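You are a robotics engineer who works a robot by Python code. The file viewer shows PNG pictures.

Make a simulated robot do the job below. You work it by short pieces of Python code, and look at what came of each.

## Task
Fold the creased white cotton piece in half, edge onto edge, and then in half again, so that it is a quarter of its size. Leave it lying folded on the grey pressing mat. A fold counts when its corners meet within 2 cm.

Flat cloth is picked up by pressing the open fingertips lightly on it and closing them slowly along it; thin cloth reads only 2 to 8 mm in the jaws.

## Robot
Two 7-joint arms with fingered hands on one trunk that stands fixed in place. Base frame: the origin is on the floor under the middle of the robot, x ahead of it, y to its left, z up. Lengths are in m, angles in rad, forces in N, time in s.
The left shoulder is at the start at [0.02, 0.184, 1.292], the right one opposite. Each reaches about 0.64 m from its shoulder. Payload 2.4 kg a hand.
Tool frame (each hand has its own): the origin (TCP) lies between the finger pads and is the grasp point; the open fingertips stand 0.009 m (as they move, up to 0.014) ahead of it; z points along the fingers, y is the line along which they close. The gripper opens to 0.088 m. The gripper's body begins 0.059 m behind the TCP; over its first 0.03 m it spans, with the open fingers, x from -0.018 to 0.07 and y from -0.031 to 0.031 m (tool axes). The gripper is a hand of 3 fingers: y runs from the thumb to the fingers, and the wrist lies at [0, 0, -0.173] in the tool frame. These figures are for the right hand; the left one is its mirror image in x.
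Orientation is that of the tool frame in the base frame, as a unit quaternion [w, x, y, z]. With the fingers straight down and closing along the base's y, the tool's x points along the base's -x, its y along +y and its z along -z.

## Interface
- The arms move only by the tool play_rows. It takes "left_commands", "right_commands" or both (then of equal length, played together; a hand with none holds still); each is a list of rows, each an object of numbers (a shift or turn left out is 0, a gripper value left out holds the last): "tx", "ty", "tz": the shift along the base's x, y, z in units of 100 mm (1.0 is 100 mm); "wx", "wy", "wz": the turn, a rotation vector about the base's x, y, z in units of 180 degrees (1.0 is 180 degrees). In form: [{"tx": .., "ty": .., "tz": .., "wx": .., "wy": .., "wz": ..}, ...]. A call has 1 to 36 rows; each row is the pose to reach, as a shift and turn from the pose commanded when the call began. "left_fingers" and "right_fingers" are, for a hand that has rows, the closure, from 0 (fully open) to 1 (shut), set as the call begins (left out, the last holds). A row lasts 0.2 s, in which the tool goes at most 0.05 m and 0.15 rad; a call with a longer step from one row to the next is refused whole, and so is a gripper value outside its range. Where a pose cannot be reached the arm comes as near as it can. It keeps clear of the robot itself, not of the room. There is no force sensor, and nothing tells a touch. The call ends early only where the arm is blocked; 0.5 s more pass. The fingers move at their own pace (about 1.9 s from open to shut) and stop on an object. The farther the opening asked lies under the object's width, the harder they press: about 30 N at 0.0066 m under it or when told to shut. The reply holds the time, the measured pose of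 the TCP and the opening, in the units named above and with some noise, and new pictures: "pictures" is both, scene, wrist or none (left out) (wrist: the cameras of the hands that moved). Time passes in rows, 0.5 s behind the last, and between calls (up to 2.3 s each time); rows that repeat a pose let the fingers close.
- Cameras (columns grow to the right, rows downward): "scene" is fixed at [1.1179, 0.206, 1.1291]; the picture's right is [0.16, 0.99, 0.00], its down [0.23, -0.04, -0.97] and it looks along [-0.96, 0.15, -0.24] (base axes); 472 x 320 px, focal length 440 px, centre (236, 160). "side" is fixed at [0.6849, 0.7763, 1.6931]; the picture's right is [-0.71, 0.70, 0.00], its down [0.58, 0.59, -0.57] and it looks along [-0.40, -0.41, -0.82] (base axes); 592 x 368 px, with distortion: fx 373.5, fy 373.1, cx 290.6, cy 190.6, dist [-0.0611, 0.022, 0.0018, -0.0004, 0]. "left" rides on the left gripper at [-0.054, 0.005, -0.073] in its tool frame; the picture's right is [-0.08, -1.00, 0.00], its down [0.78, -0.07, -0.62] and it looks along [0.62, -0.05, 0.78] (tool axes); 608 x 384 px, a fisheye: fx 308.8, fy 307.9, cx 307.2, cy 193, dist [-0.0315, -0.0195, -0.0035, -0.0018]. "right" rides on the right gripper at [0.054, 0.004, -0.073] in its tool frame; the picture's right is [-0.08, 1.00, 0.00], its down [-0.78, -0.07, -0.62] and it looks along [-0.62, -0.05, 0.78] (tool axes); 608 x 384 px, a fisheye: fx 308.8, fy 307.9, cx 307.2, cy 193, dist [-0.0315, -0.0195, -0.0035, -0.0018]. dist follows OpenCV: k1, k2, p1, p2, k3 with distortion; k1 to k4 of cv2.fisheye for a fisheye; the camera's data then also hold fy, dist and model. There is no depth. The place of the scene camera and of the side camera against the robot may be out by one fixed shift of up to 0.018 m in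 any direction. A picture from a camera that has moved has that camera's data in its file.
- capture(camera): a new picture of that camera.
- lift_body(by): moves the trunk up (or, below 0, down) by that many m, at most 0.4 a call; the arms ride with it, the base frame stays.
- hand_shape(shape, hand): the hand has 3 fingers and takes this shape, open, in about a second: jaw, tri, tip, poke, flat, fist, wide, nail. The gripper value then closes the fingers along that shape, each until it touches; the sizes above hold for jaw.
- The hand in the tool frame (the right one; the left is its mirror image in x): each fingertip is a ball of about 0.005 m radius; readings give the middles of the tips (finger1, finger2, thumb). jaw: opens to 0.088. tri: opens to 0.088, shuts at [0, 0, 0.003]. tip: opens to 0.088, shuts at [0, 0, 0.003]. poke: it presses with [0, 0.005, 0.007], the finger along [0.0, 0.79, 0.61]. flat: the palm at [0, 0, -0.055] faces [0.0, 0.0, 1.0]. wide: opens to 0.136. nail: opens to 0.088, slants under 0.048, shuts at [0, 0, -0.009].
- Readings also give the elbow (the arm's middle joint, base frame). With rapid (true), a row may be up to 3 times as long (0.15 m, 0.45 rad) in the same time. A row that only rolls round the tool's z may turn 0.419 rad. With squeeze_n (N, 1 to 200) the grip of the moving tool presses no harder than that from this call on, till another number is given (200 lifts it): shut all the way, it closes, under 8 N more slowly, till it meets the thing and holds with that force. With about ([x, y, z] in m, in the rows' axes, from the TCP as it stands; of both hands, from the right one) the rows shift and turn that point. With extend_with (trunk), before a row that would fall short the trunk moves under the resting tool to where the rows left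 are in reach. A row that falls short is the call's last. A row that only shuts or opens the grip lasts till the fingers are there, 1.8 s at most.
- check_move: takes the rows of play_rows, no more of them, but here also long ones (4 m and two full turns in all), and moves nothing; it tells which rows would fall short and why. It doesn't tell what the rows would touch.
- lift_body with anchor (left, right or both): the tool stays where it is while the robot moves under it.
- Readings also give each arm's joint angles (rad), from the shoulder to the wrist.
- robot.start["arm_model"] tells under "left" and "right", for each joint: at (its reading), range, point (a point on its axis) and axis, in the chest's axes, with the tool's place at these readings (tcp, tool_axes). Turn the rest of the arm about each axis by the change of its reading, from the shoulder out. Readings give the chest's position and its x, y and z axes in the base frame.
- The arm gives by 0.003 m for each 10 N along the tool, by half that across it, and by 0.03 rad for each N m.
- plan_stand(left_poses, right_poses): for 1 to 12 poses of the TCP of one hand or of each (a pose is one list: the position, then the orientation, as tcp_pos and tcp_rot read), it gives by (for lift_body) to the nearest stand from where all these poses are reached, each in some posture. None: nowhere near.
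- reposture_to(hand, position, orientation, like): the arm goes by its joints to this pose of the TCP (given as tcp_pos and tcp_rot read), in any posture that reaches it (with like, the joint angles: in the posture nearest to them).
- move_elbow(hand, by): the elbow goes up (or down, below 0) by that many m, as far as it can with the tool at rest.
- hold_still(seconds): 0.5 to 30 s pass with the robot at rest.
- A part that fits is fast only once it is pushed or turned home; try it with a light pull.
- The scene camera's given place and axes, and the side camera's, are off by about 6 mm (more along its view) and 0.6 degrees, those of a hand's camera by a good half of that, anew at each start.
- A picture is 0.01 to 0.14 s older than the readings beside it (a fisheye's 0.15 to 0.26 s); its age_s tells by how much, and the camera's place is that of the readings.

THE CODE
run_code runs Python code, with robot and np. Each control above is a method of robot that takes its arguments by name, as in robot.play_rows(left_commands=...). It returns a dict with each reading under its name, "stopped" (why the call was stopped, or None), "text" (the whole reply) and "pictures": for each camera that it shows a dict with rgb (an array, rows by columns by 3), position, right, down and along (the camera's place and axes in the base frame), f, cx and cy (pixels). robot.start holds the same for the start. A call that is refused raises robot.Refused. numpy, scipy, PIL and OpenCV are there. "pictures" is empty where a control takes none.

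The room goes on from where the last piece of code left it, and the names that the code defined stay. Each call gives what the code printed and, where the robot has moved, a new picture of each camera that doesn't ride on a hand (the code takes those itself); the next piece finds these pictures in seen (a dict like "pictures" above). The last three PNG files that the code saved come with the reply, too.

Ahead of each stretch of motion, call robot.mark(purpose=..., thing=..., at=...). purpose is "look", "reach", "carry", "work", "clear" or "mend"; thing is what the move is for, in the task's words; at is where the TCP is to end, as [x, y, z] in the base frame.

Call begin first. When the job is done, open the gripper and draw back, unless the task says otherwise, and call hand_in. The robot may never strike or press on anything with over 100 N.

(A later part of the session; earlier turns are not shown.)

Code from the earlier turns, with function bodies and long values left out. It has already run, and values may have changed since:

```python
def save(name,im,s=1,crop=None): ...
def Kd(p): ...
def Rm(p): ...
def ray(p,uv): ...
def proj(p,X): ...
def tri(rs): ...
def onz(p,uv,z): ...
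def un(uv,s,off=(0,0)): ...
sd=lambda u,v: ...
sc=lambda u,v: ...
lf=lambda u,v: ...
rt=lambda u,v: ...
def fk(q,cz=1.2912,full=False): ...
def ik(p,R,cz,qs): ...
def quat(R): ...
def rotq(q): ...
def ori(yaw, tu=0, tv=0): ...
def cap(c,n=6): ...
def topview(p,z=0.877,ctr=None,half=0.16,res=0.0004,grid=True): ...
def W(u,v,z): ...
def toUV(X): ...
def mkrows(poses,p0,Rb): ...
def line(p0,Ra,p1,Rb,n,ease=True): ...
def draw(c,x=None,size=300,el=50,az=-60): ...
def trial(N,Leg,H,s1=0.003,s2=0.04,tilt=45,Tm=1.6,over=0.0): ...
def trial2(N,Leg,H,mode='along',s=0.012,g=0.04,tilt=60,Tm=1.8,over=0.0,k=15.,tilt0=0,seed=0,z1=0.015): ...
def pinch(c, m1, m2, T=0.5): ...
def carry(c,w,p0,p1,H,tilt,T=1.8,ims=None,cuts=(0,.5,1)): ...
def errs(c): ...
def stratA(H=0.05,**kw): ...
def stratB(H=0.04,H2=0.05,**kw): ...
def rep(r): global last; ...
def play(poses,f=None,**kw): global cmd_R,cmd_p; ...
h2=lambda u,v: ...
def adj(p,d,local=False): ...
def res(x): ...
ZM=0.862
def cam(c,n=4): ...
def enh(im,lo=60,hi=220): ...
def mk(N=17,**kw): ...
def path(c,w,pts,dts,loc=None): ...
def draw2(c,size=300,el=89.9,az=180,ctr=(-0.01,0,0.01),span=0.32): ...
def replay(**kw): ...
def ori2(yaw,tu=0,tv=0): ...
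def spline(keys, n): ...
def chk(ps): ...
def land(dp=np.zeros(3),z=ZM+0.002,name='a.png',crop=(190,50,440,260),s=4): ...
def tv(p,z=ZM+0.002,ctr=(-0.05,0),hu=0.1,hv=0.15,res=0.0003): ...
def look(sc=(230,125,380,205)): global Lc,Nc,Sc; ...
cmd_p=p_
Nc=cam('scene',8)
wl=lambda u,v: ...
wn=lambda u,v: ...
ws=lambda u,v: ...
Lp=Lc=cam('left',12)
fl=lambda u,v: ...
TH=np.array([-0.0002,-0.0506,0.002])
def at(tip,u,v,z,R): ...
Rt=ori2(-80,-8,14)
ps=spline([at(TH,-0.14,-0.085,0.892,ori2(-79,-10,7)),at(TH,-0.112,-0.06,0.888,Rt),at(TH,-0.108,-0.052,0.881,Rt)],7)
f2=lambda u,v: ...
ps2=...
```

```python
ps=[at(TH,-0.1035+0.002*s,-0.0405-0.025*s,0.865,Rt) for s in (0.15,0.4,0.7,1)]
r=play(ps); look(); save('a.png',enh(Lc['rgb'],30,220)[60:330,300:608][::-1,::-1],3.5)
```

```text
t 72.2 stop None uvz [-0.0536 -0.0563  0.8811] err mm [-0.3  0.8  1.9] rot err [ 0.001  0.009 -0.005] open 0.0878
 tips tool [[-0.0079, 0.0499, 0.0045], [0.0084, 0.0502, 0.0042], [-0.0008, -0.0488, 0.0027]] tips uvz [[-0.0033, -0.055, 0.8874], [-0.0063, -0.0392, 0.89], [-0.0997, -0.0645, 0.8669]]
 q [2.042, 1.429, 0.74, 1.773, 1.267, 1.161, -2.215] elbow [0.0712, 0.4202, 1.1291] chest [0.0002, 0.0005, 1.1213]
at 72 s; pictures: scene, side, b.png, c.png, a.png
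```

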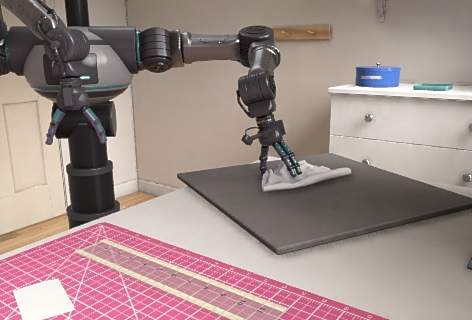

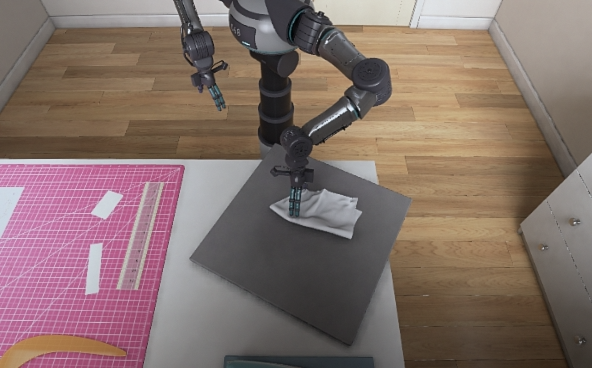

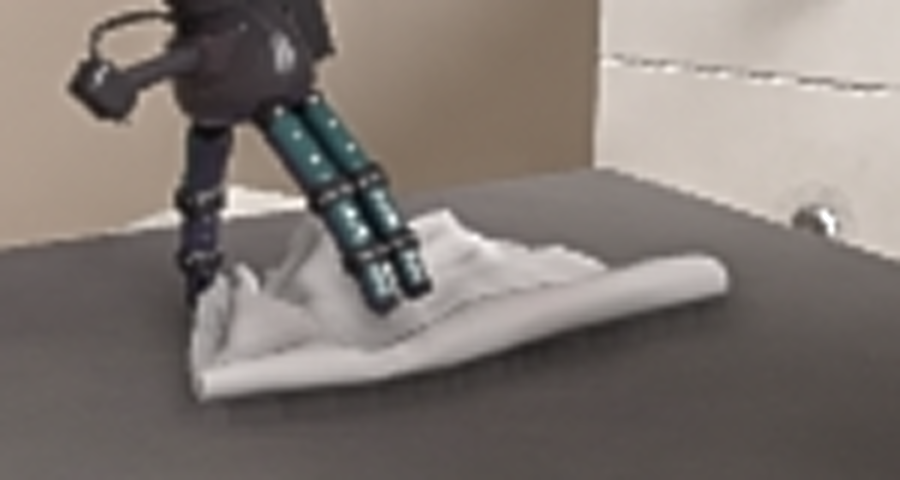

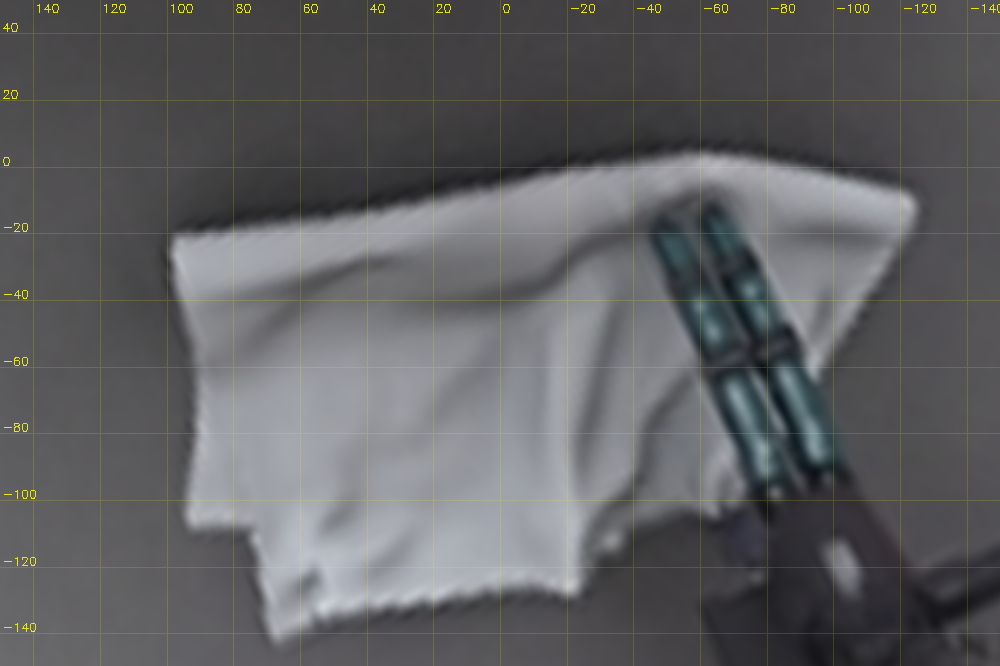

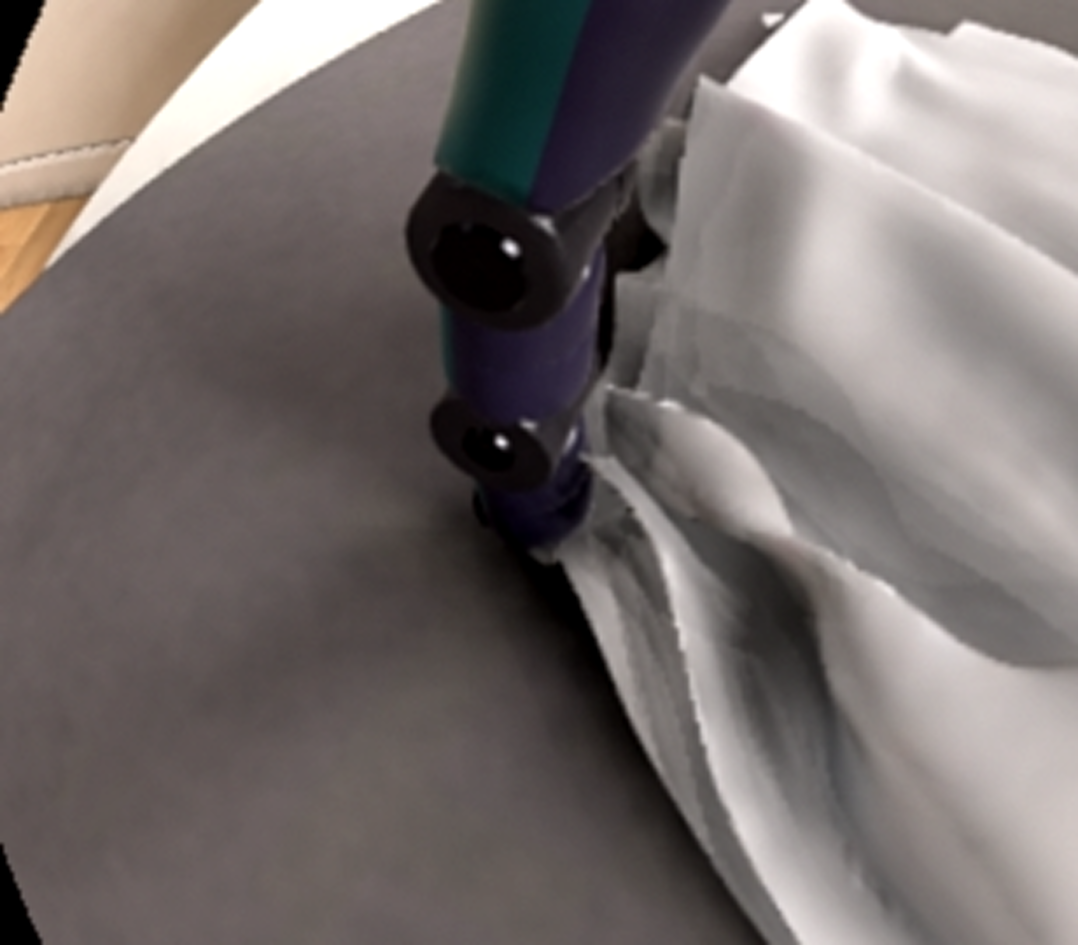

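```python
ps=[at(TH,-0.1015-0.003*s,-0.0655-0.046*s,0.865,Rt) for s in (0.08,0.24,0.42,0.6,0.78,0.92,1)]
r=play(ps); look(); save('a.png',enh(Lc['rgb'],30,220)[60:330,300:608][::-1,::-1],3.5)
```

```text
t 74.1 stop None uvz [-0.0571 -0.1015  0.8814] err mm [-1.   1.4  2.2] rot err [-0.     0.007 -0.005] open 0.0881
 tips tool [[-0.0079, 0.0499, 0.0045], [0.0084, 0.0502, 0.0042], [0.0, -0.0509, 0.0026]] tips uvz [[-0.0068, -0.1002, 0.8877], [-0.0098, -0.0844, 0.8904], [-0.1053, -0.1093, 0.8669]]
 q [2.011, 1.306, 0.738, 1.861, 1.264, 1.161, -2.014] elbow [0.0994, 0.4098, 1.1392] chest [0.0002, 0.0006, 1.1212]
at 74 s; pictures: scene, side, b.png, c.png, a.png
```

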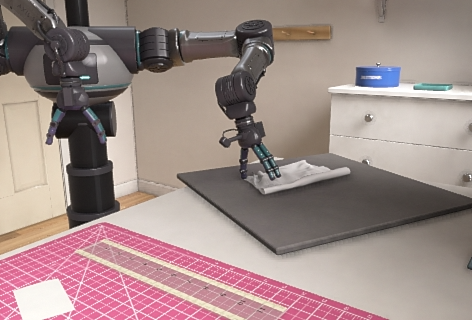

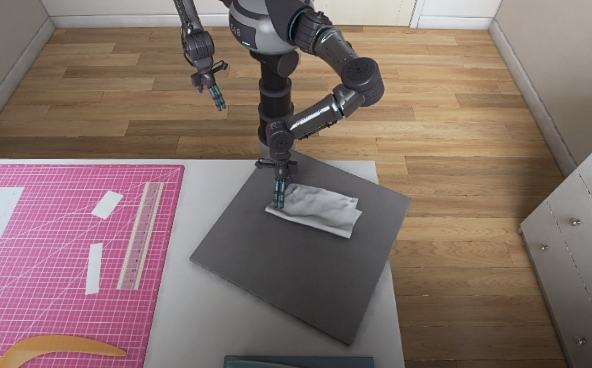

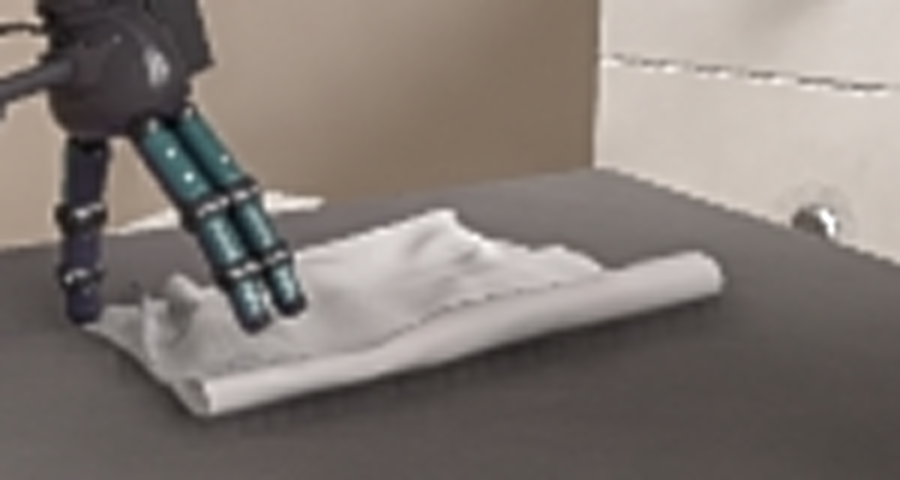

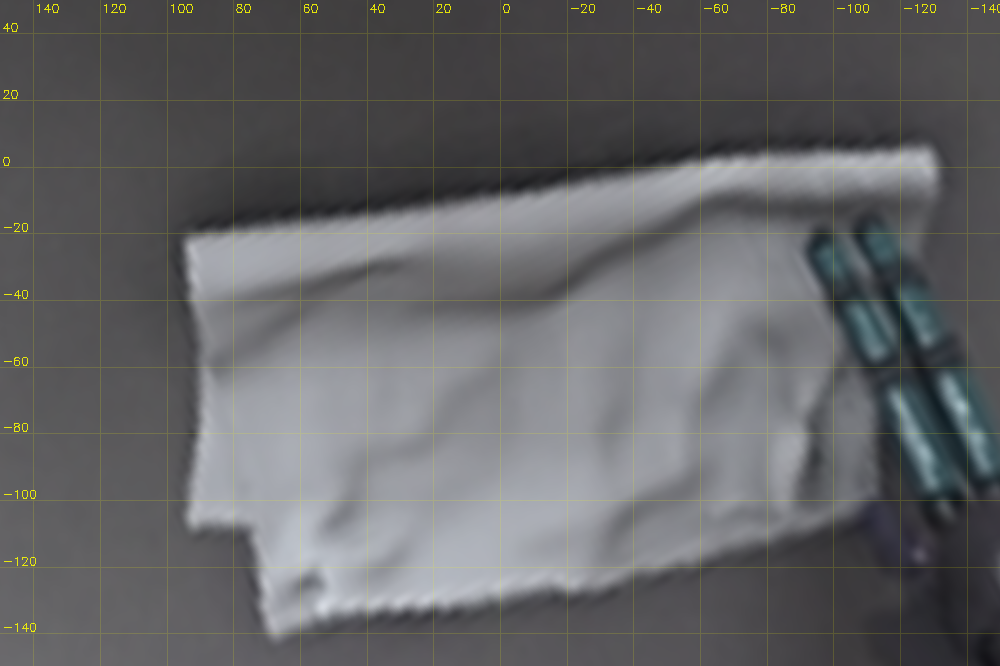

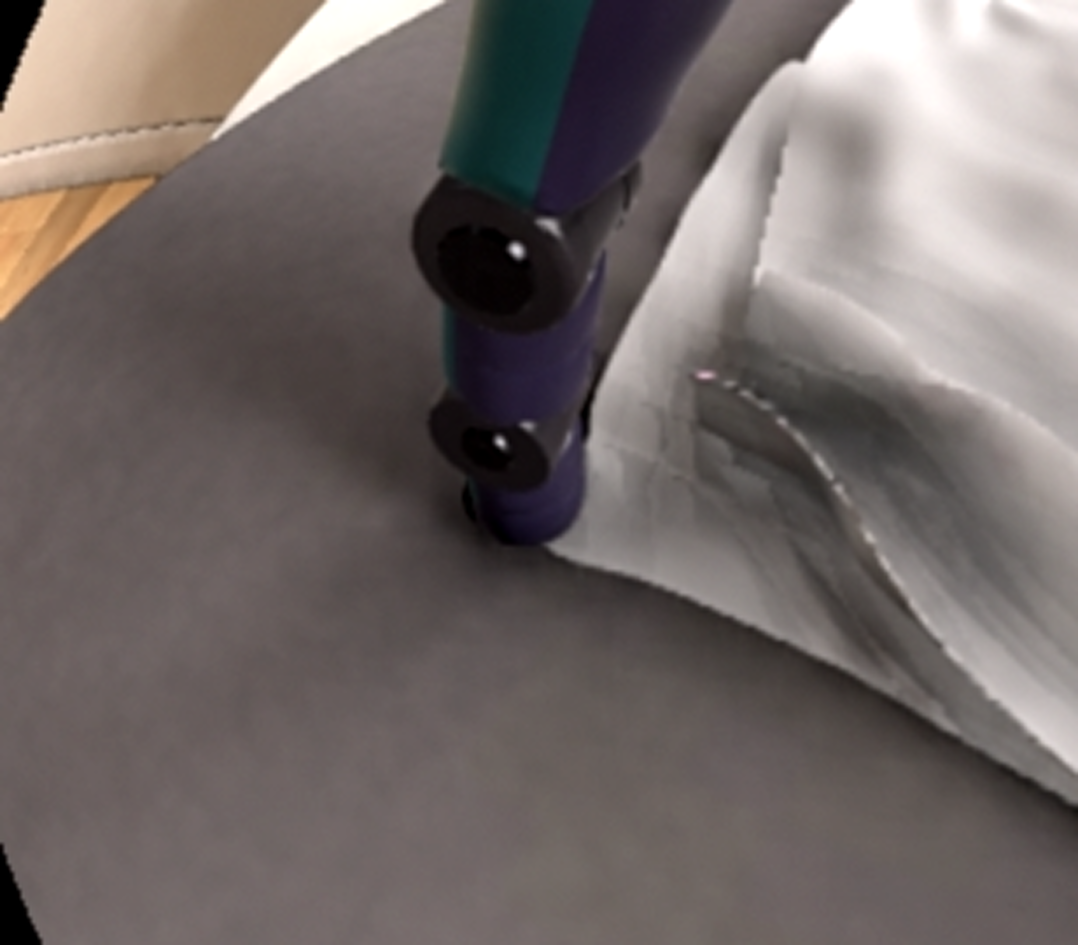

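```python
Lp=Lc
ps=[at(TH,-0.1045,-0.1115,0.871,Rt),at(TH,-0.104,-0.108,0.882,Rt),at(TH,-0.101,-0.098,0.892,Rt),at(TH,-0.098,-0.088,0.896,Rt)]
r=play(ps); look(); save('a.png',enh(Lc['rgb'],30,220)[60:330,300:608][::-1,::-1],3.5)
```

```text
t 75.6 stop None uvz [-0.0501 -0.0796  0.9111] err mm [0.  0.1 0.9] rot err [-0.001  0.002  0.001] open 0.088
 tips tool [[-0.0079, 0.0499, 0.0045], [0.0084, 0.0502, 0.0042], [-0.0007, -0.0497, 0.0029]] tips uvz [[0.0002, -0.078, 0.9177], [-0.0029, -0.0622, 0.9202], [-0.0968, -0.0881, 0.8963]]
 q [2.121, 1.395, 0.763, 1.836, 1.3, 1.26, -2.155] elbow [0.0811, 0.4202, 1.1368] chest [0.0006, 0.0006, 1.1212]
at 76 s; pictures: scene, side, b.png, c.png, a.png
```

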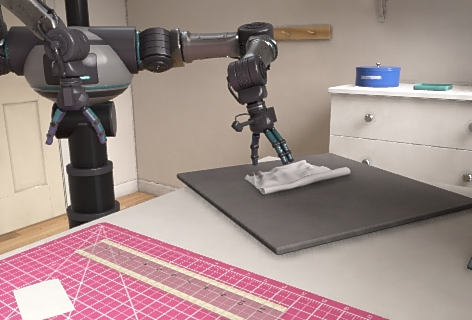

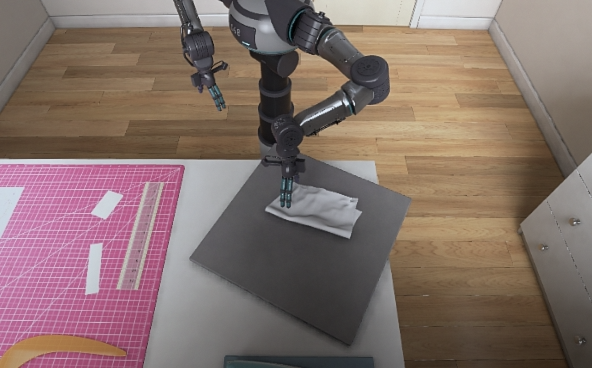

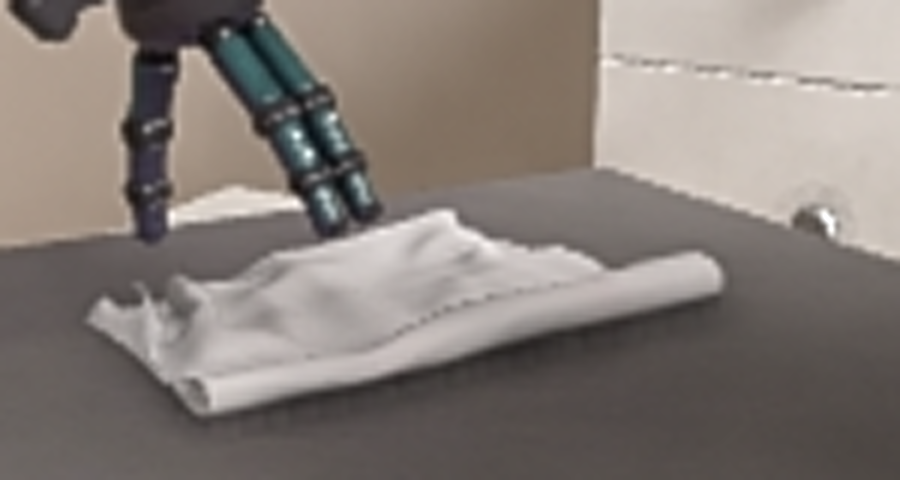

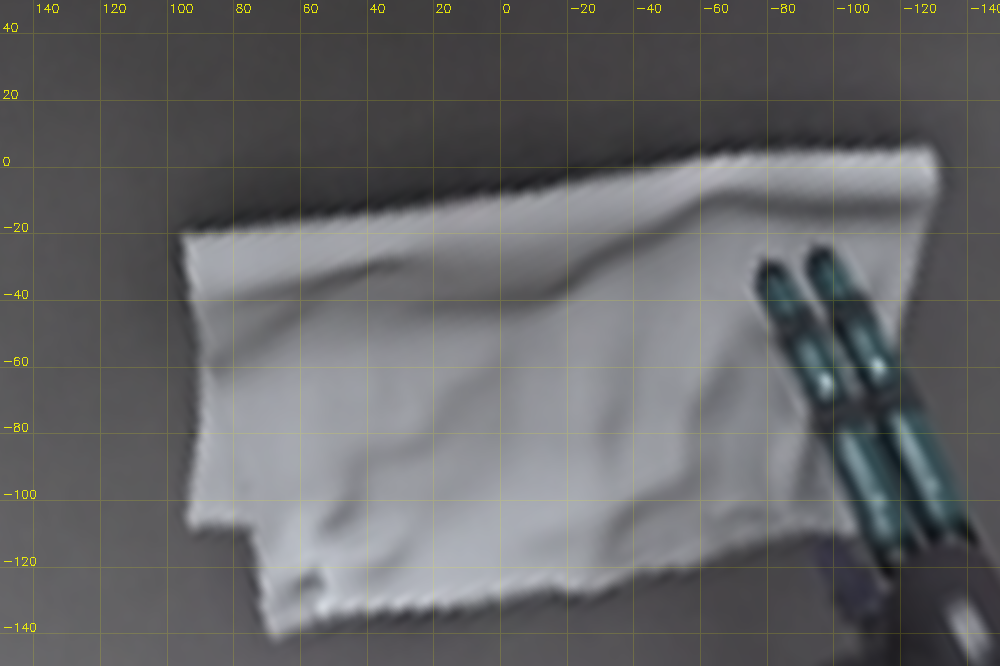

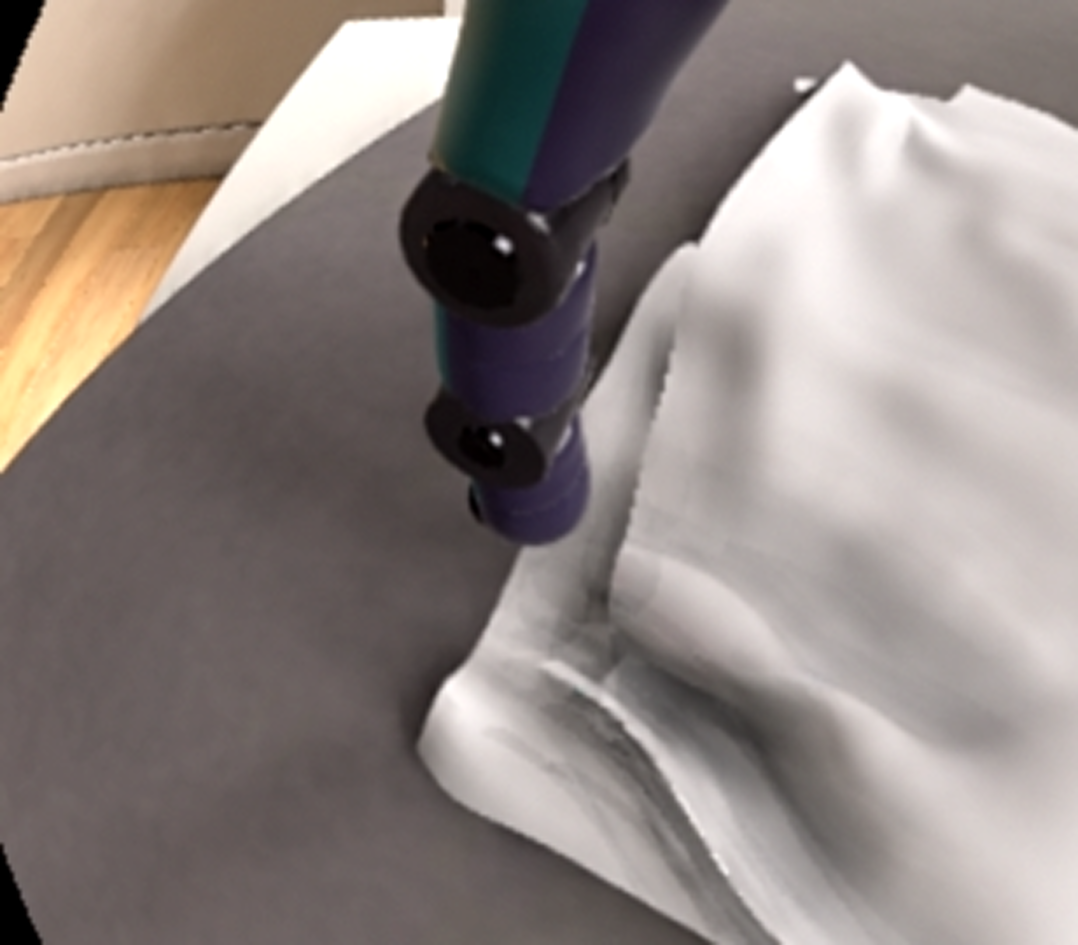

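```python
X,e=tri([ray(Lp,f2(703,376)),ray(Lc,f2(545,668))]); print('D',toUV(X),e,(proj(Nc,X)[0]-[230,125])*6)
Lc=cam('left',10); Nc=cam('scene',10)
for uv in [(415,745),(455,800),(445,680),(600,880),(715,940)]: print(uv,toUV(onz(Lc,f2(*uv),ZM+0.002)),toUV(onz(Lc,f2(*uv),ZM+0.008)))
for uv in [(610,680),(615,630),(625,548),(650,760),(750,700),(720,860)]: print(uv,toUV(onz(Lc,f2(*uv),ZM+0.005)),toUV(onz(Lc,f2(*uv),ZM+0.015)))
save('a.png',enh(Lc['rgb'],50,220)[30:200,340:510][::-1,::-1],6); save('b.png',enh(Nc['rgb'],50,220),18,(238,160,290,200))
```

```text
D [-0.0942 -0.0957  0.8779] [0.0003, 0.0003] [133.1841 282.0338]
(415, 745) [-0.1093 -0.106   0.864 ] [-0.1061 -0.1081  0.87  ]
(455, 800) [-0.1012 -0.1094  0.864 ] [-0.0984 -0.1113  0.87  ]
(445, 680) [-0.111  -0.0966  0.864 ] [-0.1077 -0.0992  0.87  ]
(600, 880) [-0.0818 -0.1095  0.864 ] [-0.0801 -0.1114  0.87  ]
(715, 940) [-0.0679 -0.11    0.864 ] [-0.0669 -0.1119  0.87  ]
(610, 680) [-0.0917 -0.0878  0.867 ] [-0.0879 -0.093   0.877 ]
(615, 630) [-0.0947 -0.0813  0.867 ] [-0.0906 -0.0872  0.877 ]
(625, 548) [-0.0999 -0.0697  0.867 ] [-0.0954 -0.0766  0.877 ]
(650, 760) [-0.0827 -0.0949  0.867 ] [-0.0797 -0.0994  0.877 ]
(750, 700) [-0.076  -0.0824  0.867 ] [-0.0736 -0.0881  0.877 ]
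(720, 860) [-0.0706 -0.1023  0.867 ] [-0.0688 -0.1062  0.877 ]
at 76 s; pictures: a.png, b.png
```

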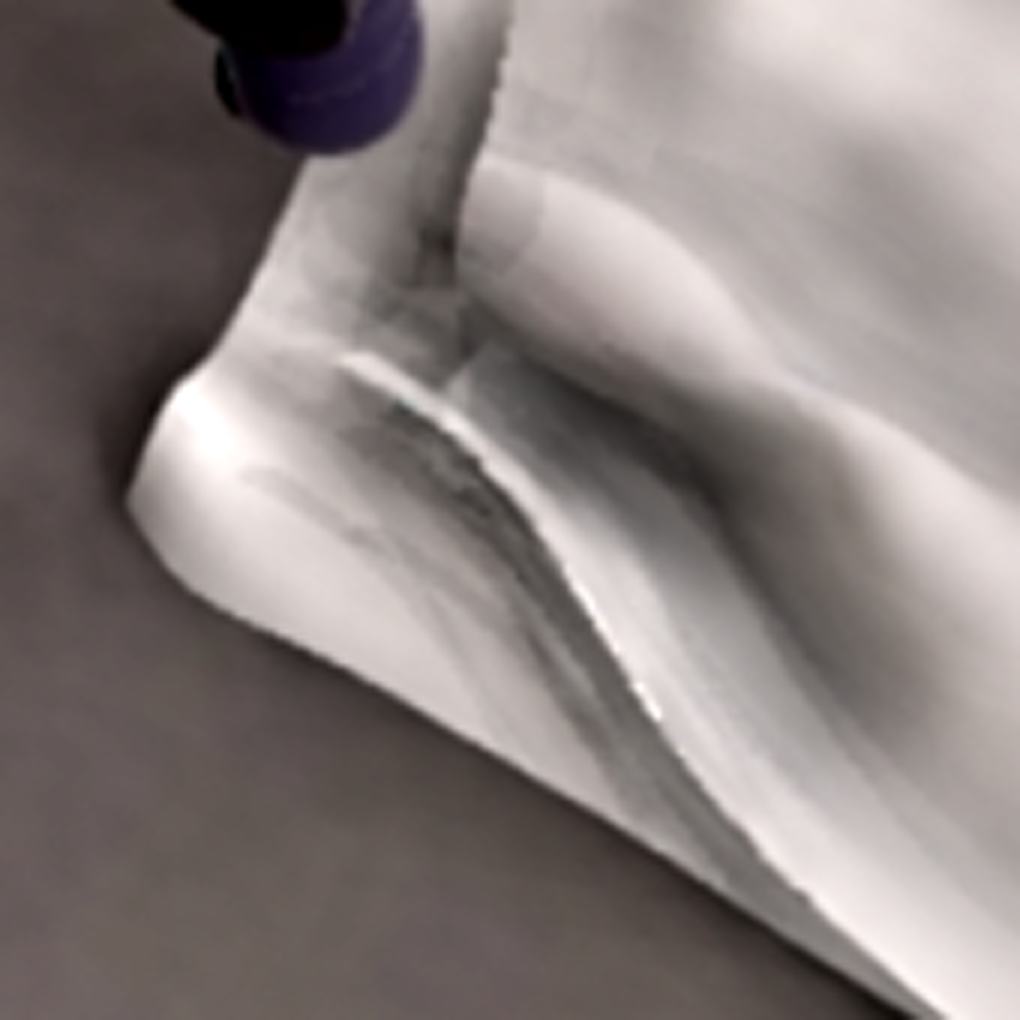

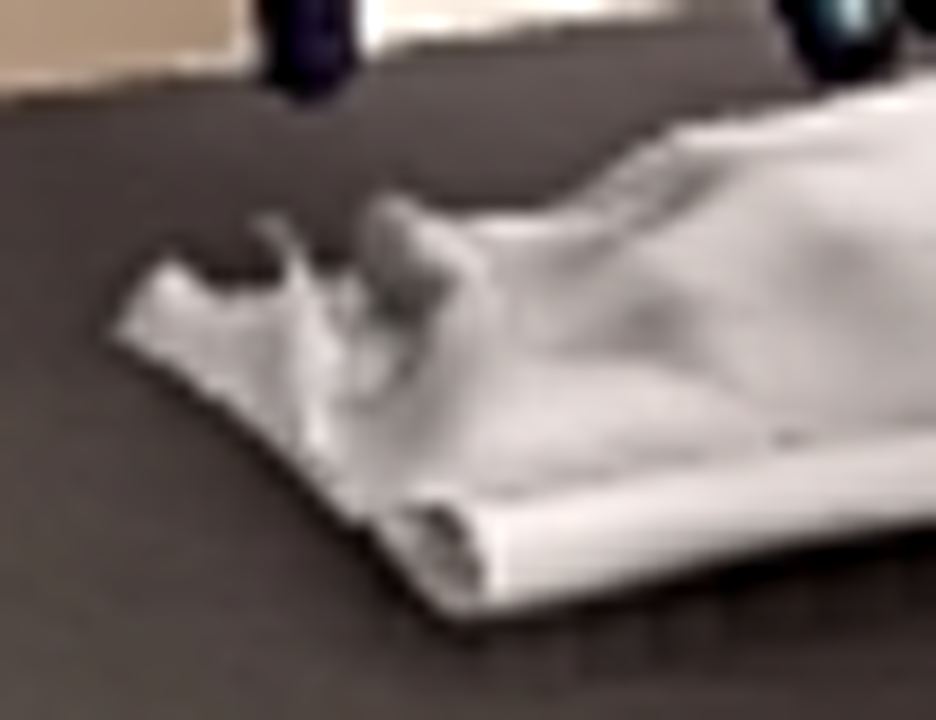

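```python
TH=np.array([-0.0005,-0.0500,0.0027])
ps=[at(TH,-0.088,-0.088,0.888,Rt),at(TH,-0.084,-0.0905,0.880,Rt),at(TH,-0.084,-0.093,0.874,Rt),at(TH,-0.085,-0.096,0.869,Rt),at(TH,-0.0855,-0.098,0.8662,Rt)]
r=play(ps); look(); save('a.png',enh(Lc['rgb'],30,220)[60:330,300:608][::-1,::-1],3.5)
```

```text
t 76.8 stop None uvz [-0.0386 -0.0878  0.8824] err mm [-0.8  1.6  1.4] rot err [-0.     0.007 -0.003] open 0.0878
 tips tool [[-0.0079, 0.0499, 0.0045], [0.0084, 0.0502, 0.0042], [-0.0006, -0.049, 0.0027]] tips uvz [[0.0117, -0.0865, 0.8888], [0.0086, -0.0707, 0.8914], [-0.0849, -0.096, 0.8682]]
 q [2.004, 1.272, 0.733, 1.74, 1.321, 1.115, -2.108] elbow [0.1067, 0.411, 1.1392] chest [0.0003, 0.0005, 1.1213]
at 77 s; pictures: scene, side, b.png, c.png, a.png
```

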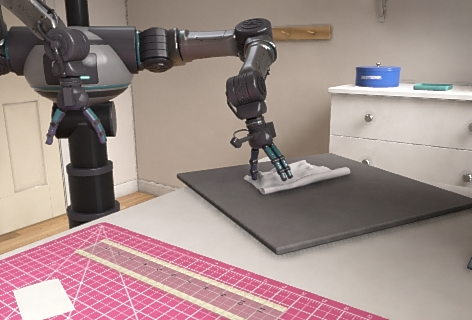

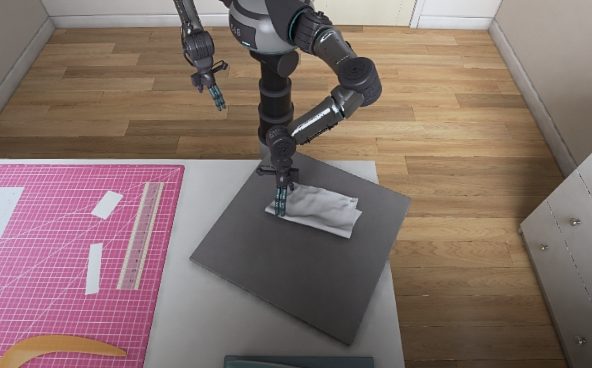

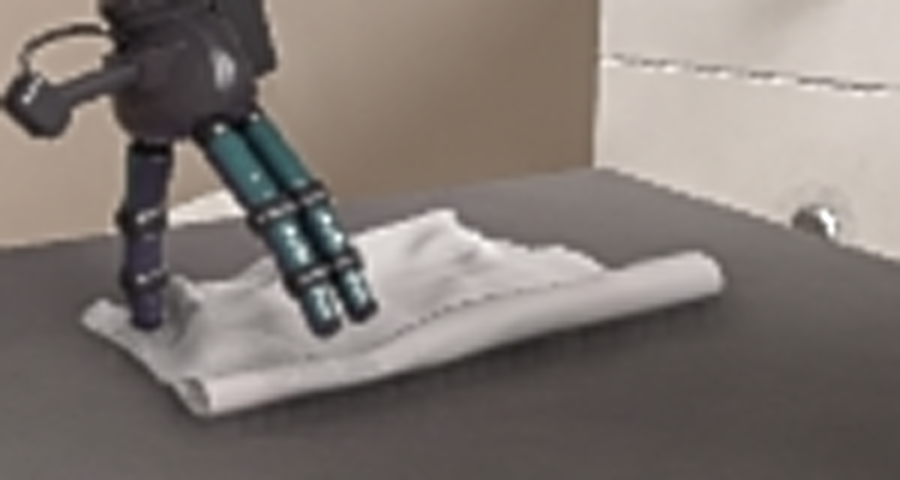

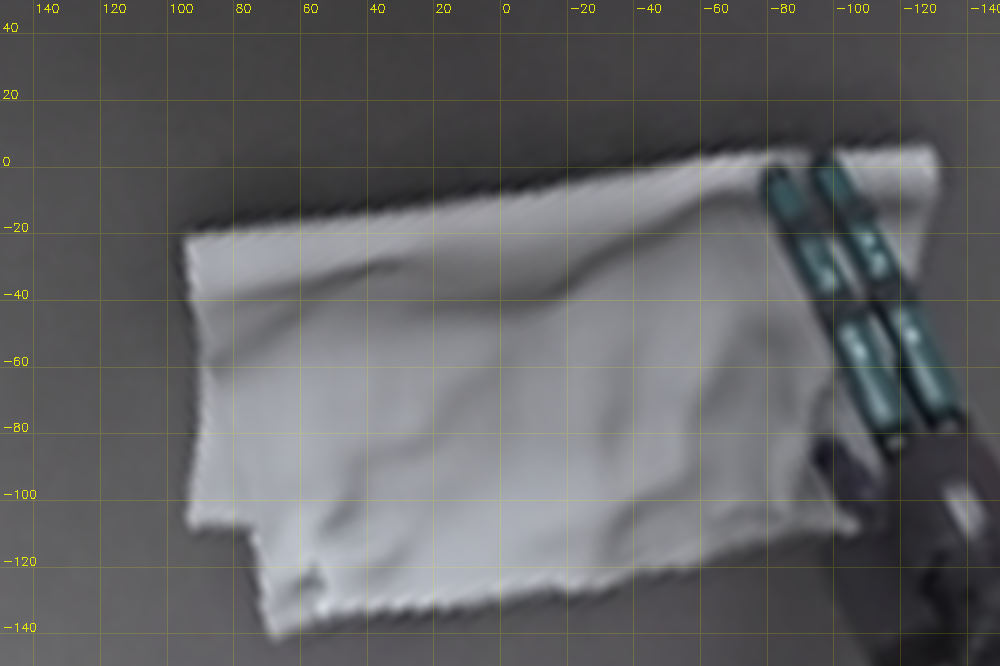

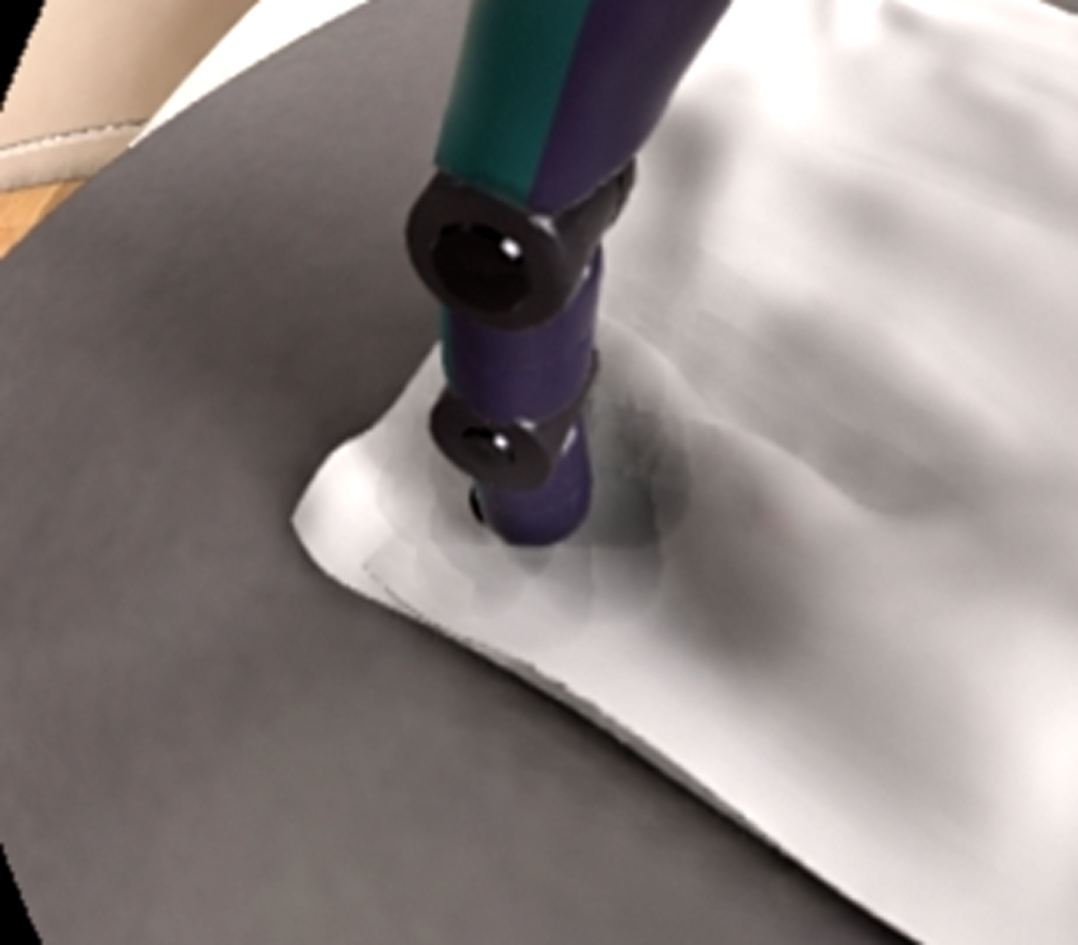

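```python
ps=[at(TH,-0.0855-0.008*s,-0.098-0.022*s,0.8662,Rt) for s in (0.15,0.4,0.65,0.88,1)]
r=play(ps); look(); save('a.png',enh(Lc['rgb'],30,220)[60:330,300:608][::-1,::-1],3.5)
```

```text
t 78.2 stop None uvz [-0.0468 -0.1114  0.8821] err mm [-0.5  0.1  1.1] rot err [-0.001  0.007 -0.002] open 0.0871
 tips tool [[-0.0079, 0.0499, 0.0045], [0.0084, 0.0502, 0.0042], [0.0004, -0.0495, 0.0021]] tips uvz [[0.0035, -0.1099, 0.8885], [0.0004, -0.0941, 0.8911], [-0.0939, -0.1188, 0.8685]]
 q [2.0, 1.234, 0.733, 1.815, 1.3, 1.131, -1.997] elbow [0.1141, 0.4045, 1.1431] chest [0.0005, 0.0006, 1.1213]
at 78 s; pictures: scene, side, b.png, c.png, a.png
```

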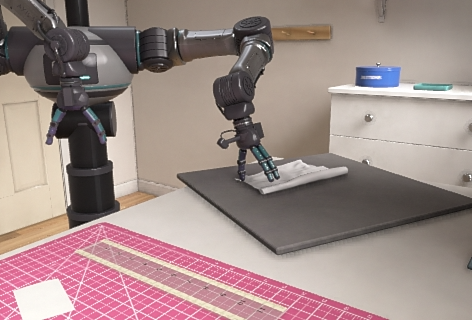

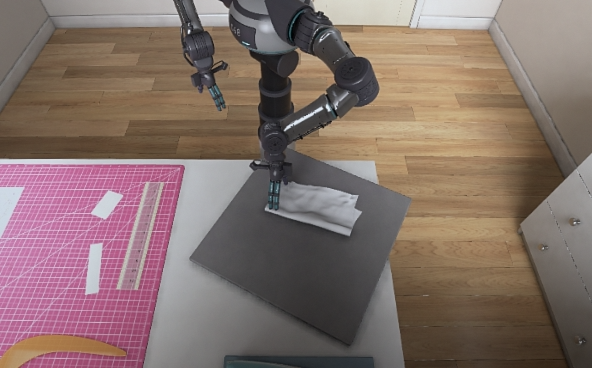

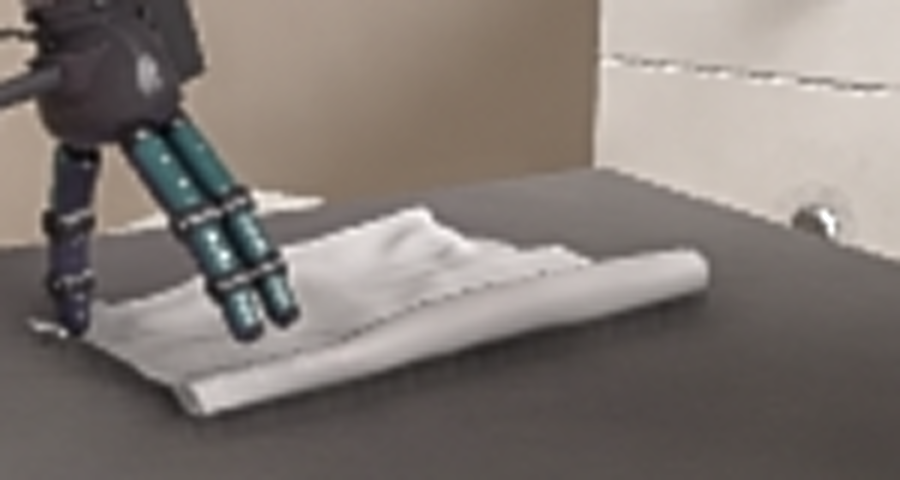

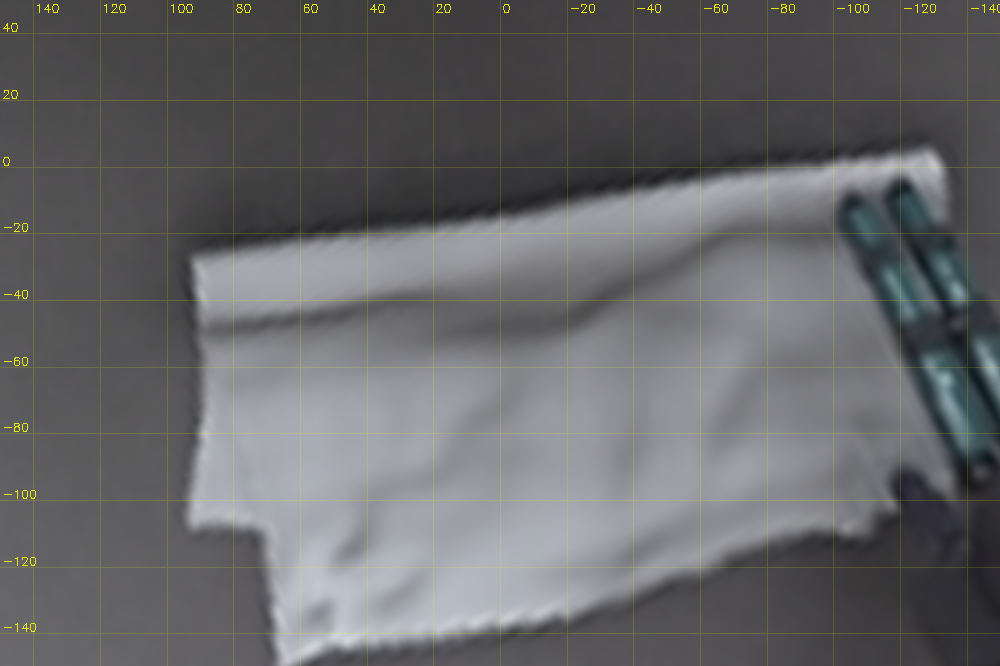

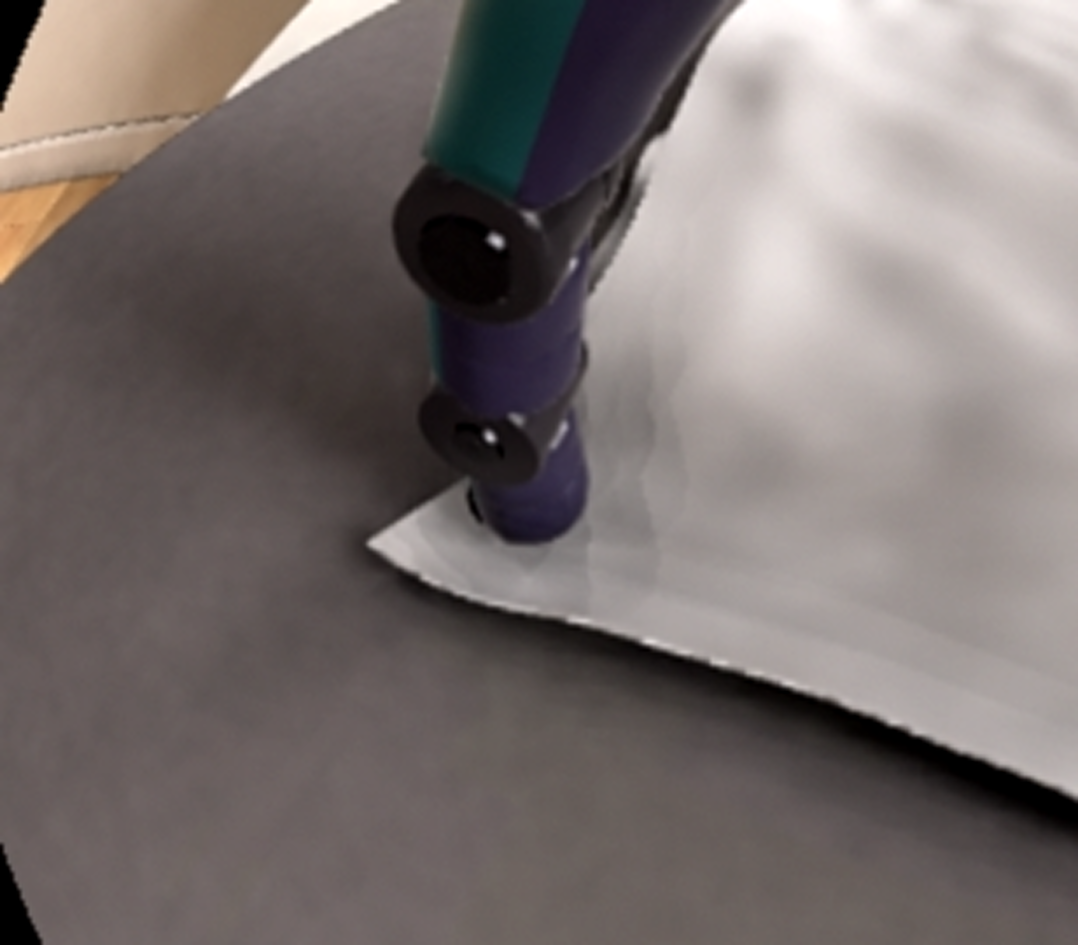

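```python
first=[at(TH,-0.0935,-0.12,0.873,Rt)]
p_=cmd_p; cmd_p=first[0][0]
Rs=ori2(9.2,0,-0.6); g=W(-0.058,0.0025,0.8712)
ps=first+spline([(W(-0.05,-0.10,0.91),ori2(-72,-6,11)),(W(-0.058,-0.045,0.925),ori2(-30,0,4)),(W(-0.058,0.0,0.90),ori2(5,0,0)),(g+[0,0,0.008],Rs)],17)+[(g+[0,0,0.002],Rs),(g,Rs)]; cmd_p=p_
if chk(ps):
    robot.mark(purpose='mend',thing='white cotton piece',at=[float(x) for x in W(-0.030,0.013,0.8712)])
    r=play(ps); look()
```

```text
every row is in reach
left fingertips at the last pose, as now bent (base frame): [[0.264, 0.523, 0.867], [0.25, 0.516, 0.867], [0.302, 0.43, 0.87]]
t 82.7 stop None uvz [-0.0593  0.003   0.8698] err mm [-1.4  0.1 -1.4] rot err [ 0.005 -0.002 -0.001] open 0.087
 tips tool [[-0.0079, 0.0499, 0.0045], [0.0078, 0.0499, 0.0033], [-0.0002, -0.0501, 0.003]] tips uvz [[-0.0594, 0.0535, 0.865], [-0.0749, 0.051, 0.8661], [-0.0511, -0.0464, 0.8672]]
 q [2.002, 1.401, 0.7, 1.312, 1.772, 1.157, -1.264] elbow [0.0808, 0.4169, 1.1277] chest [0.0005, 0.0004, 1.1213]
at 83 s; pictures: scene, side, a.png, b.png, c.png
```

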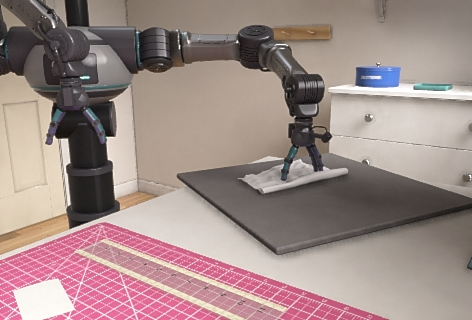

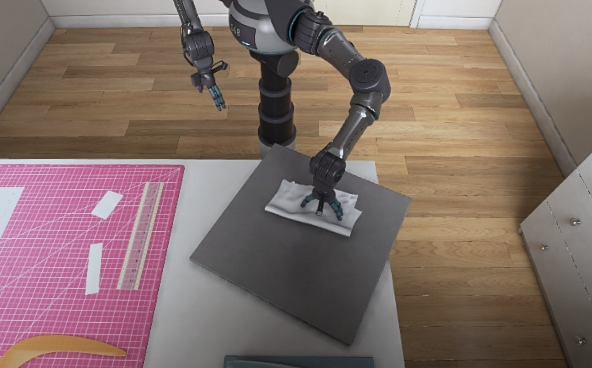

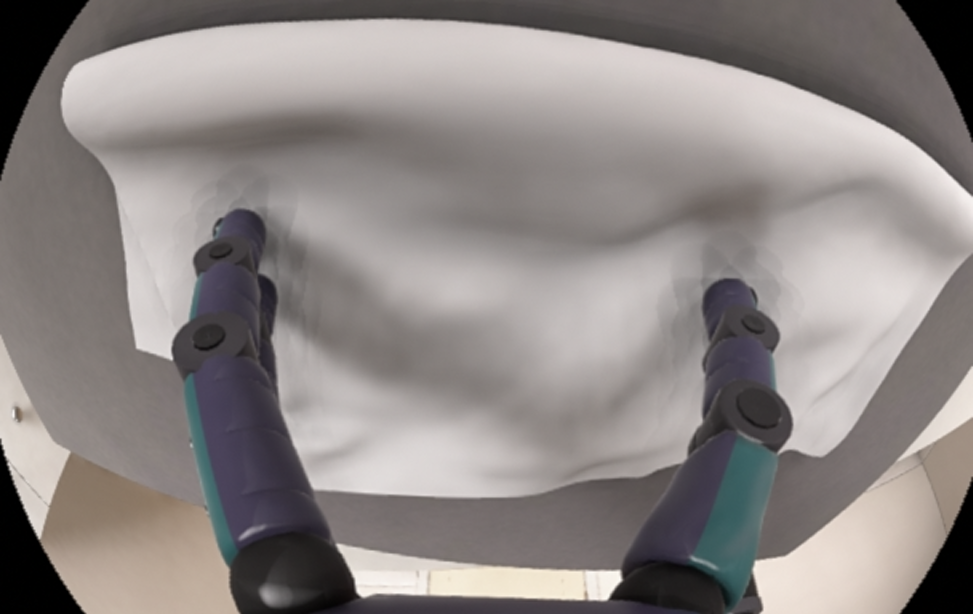

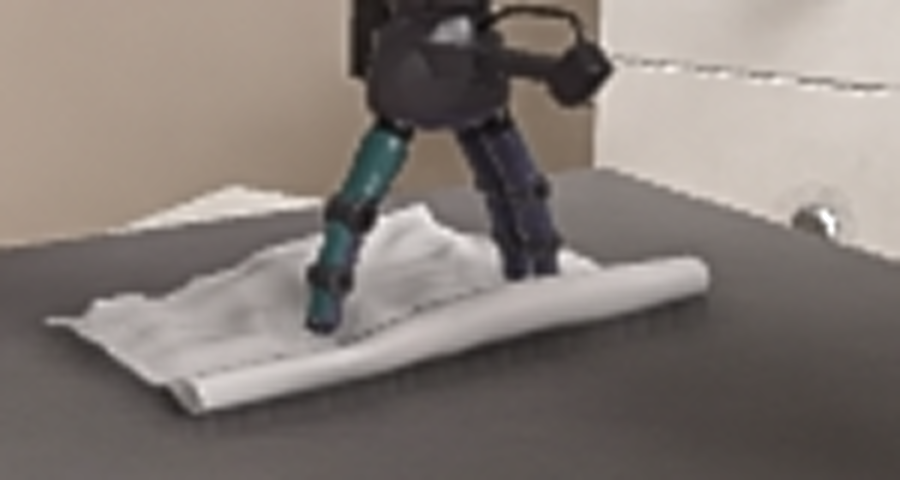

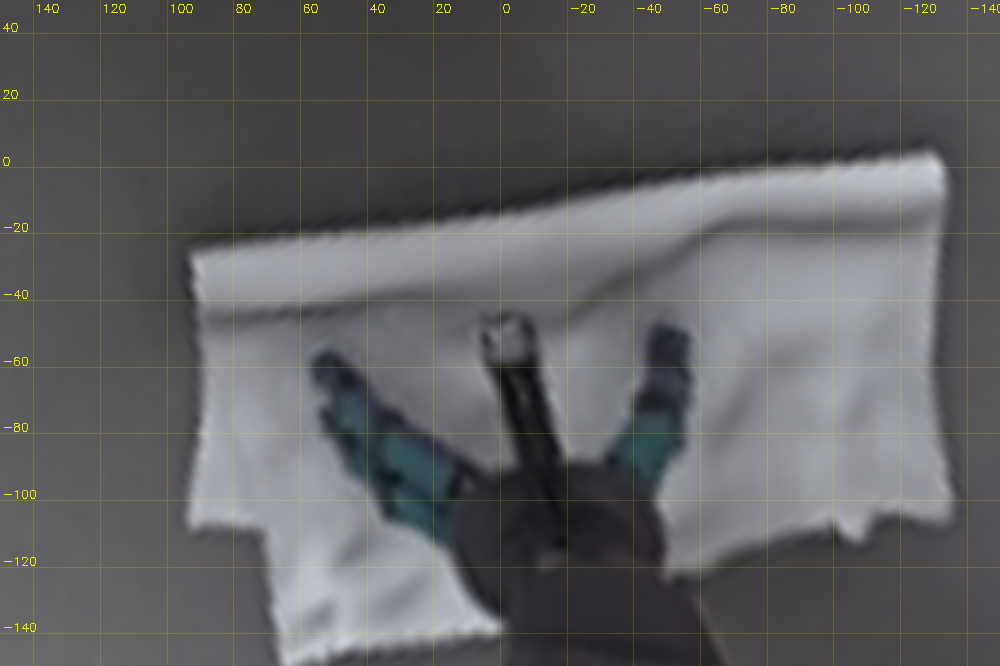

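```python
def sl(s,z=0.8714,t=0.2): return (W(-0.058+0.028*s,0.0025+0.0105*s,z),ori2(9.2-12.3*s,0,t))
r=play([sl(s) for s in(0.05,0.17,0.3,0.42,0.5)]); look()
```

```text
t 84.1 stop None uvz [-0.0432  0.007   0.8713] err mm [ 1.  -0.5 -0.1] rot err [0.    0.001 0.005] open 0.087
 tips tool [[-0.0079, 0.0495, 0.0033], [0.0082, 0.0488, 0.0033], [-0.0004, -0.0505, 0.0021]] tips uvz [[-0.0382, 0.0569, 0.8682], [-0.0542, 0.0552, 0.8682], [-0.0399, -0.0434, 0.869]]
 q [1.925, 1.309, 0.71, 1.182, 1.868, 1.138, -1.436] elbow [0.1006, 0.4129, 1.1323] chest [0.0006, 0.0006, 1.1212]
at 84 s; pictures: scene, side, a.png, b.png, c.png
```

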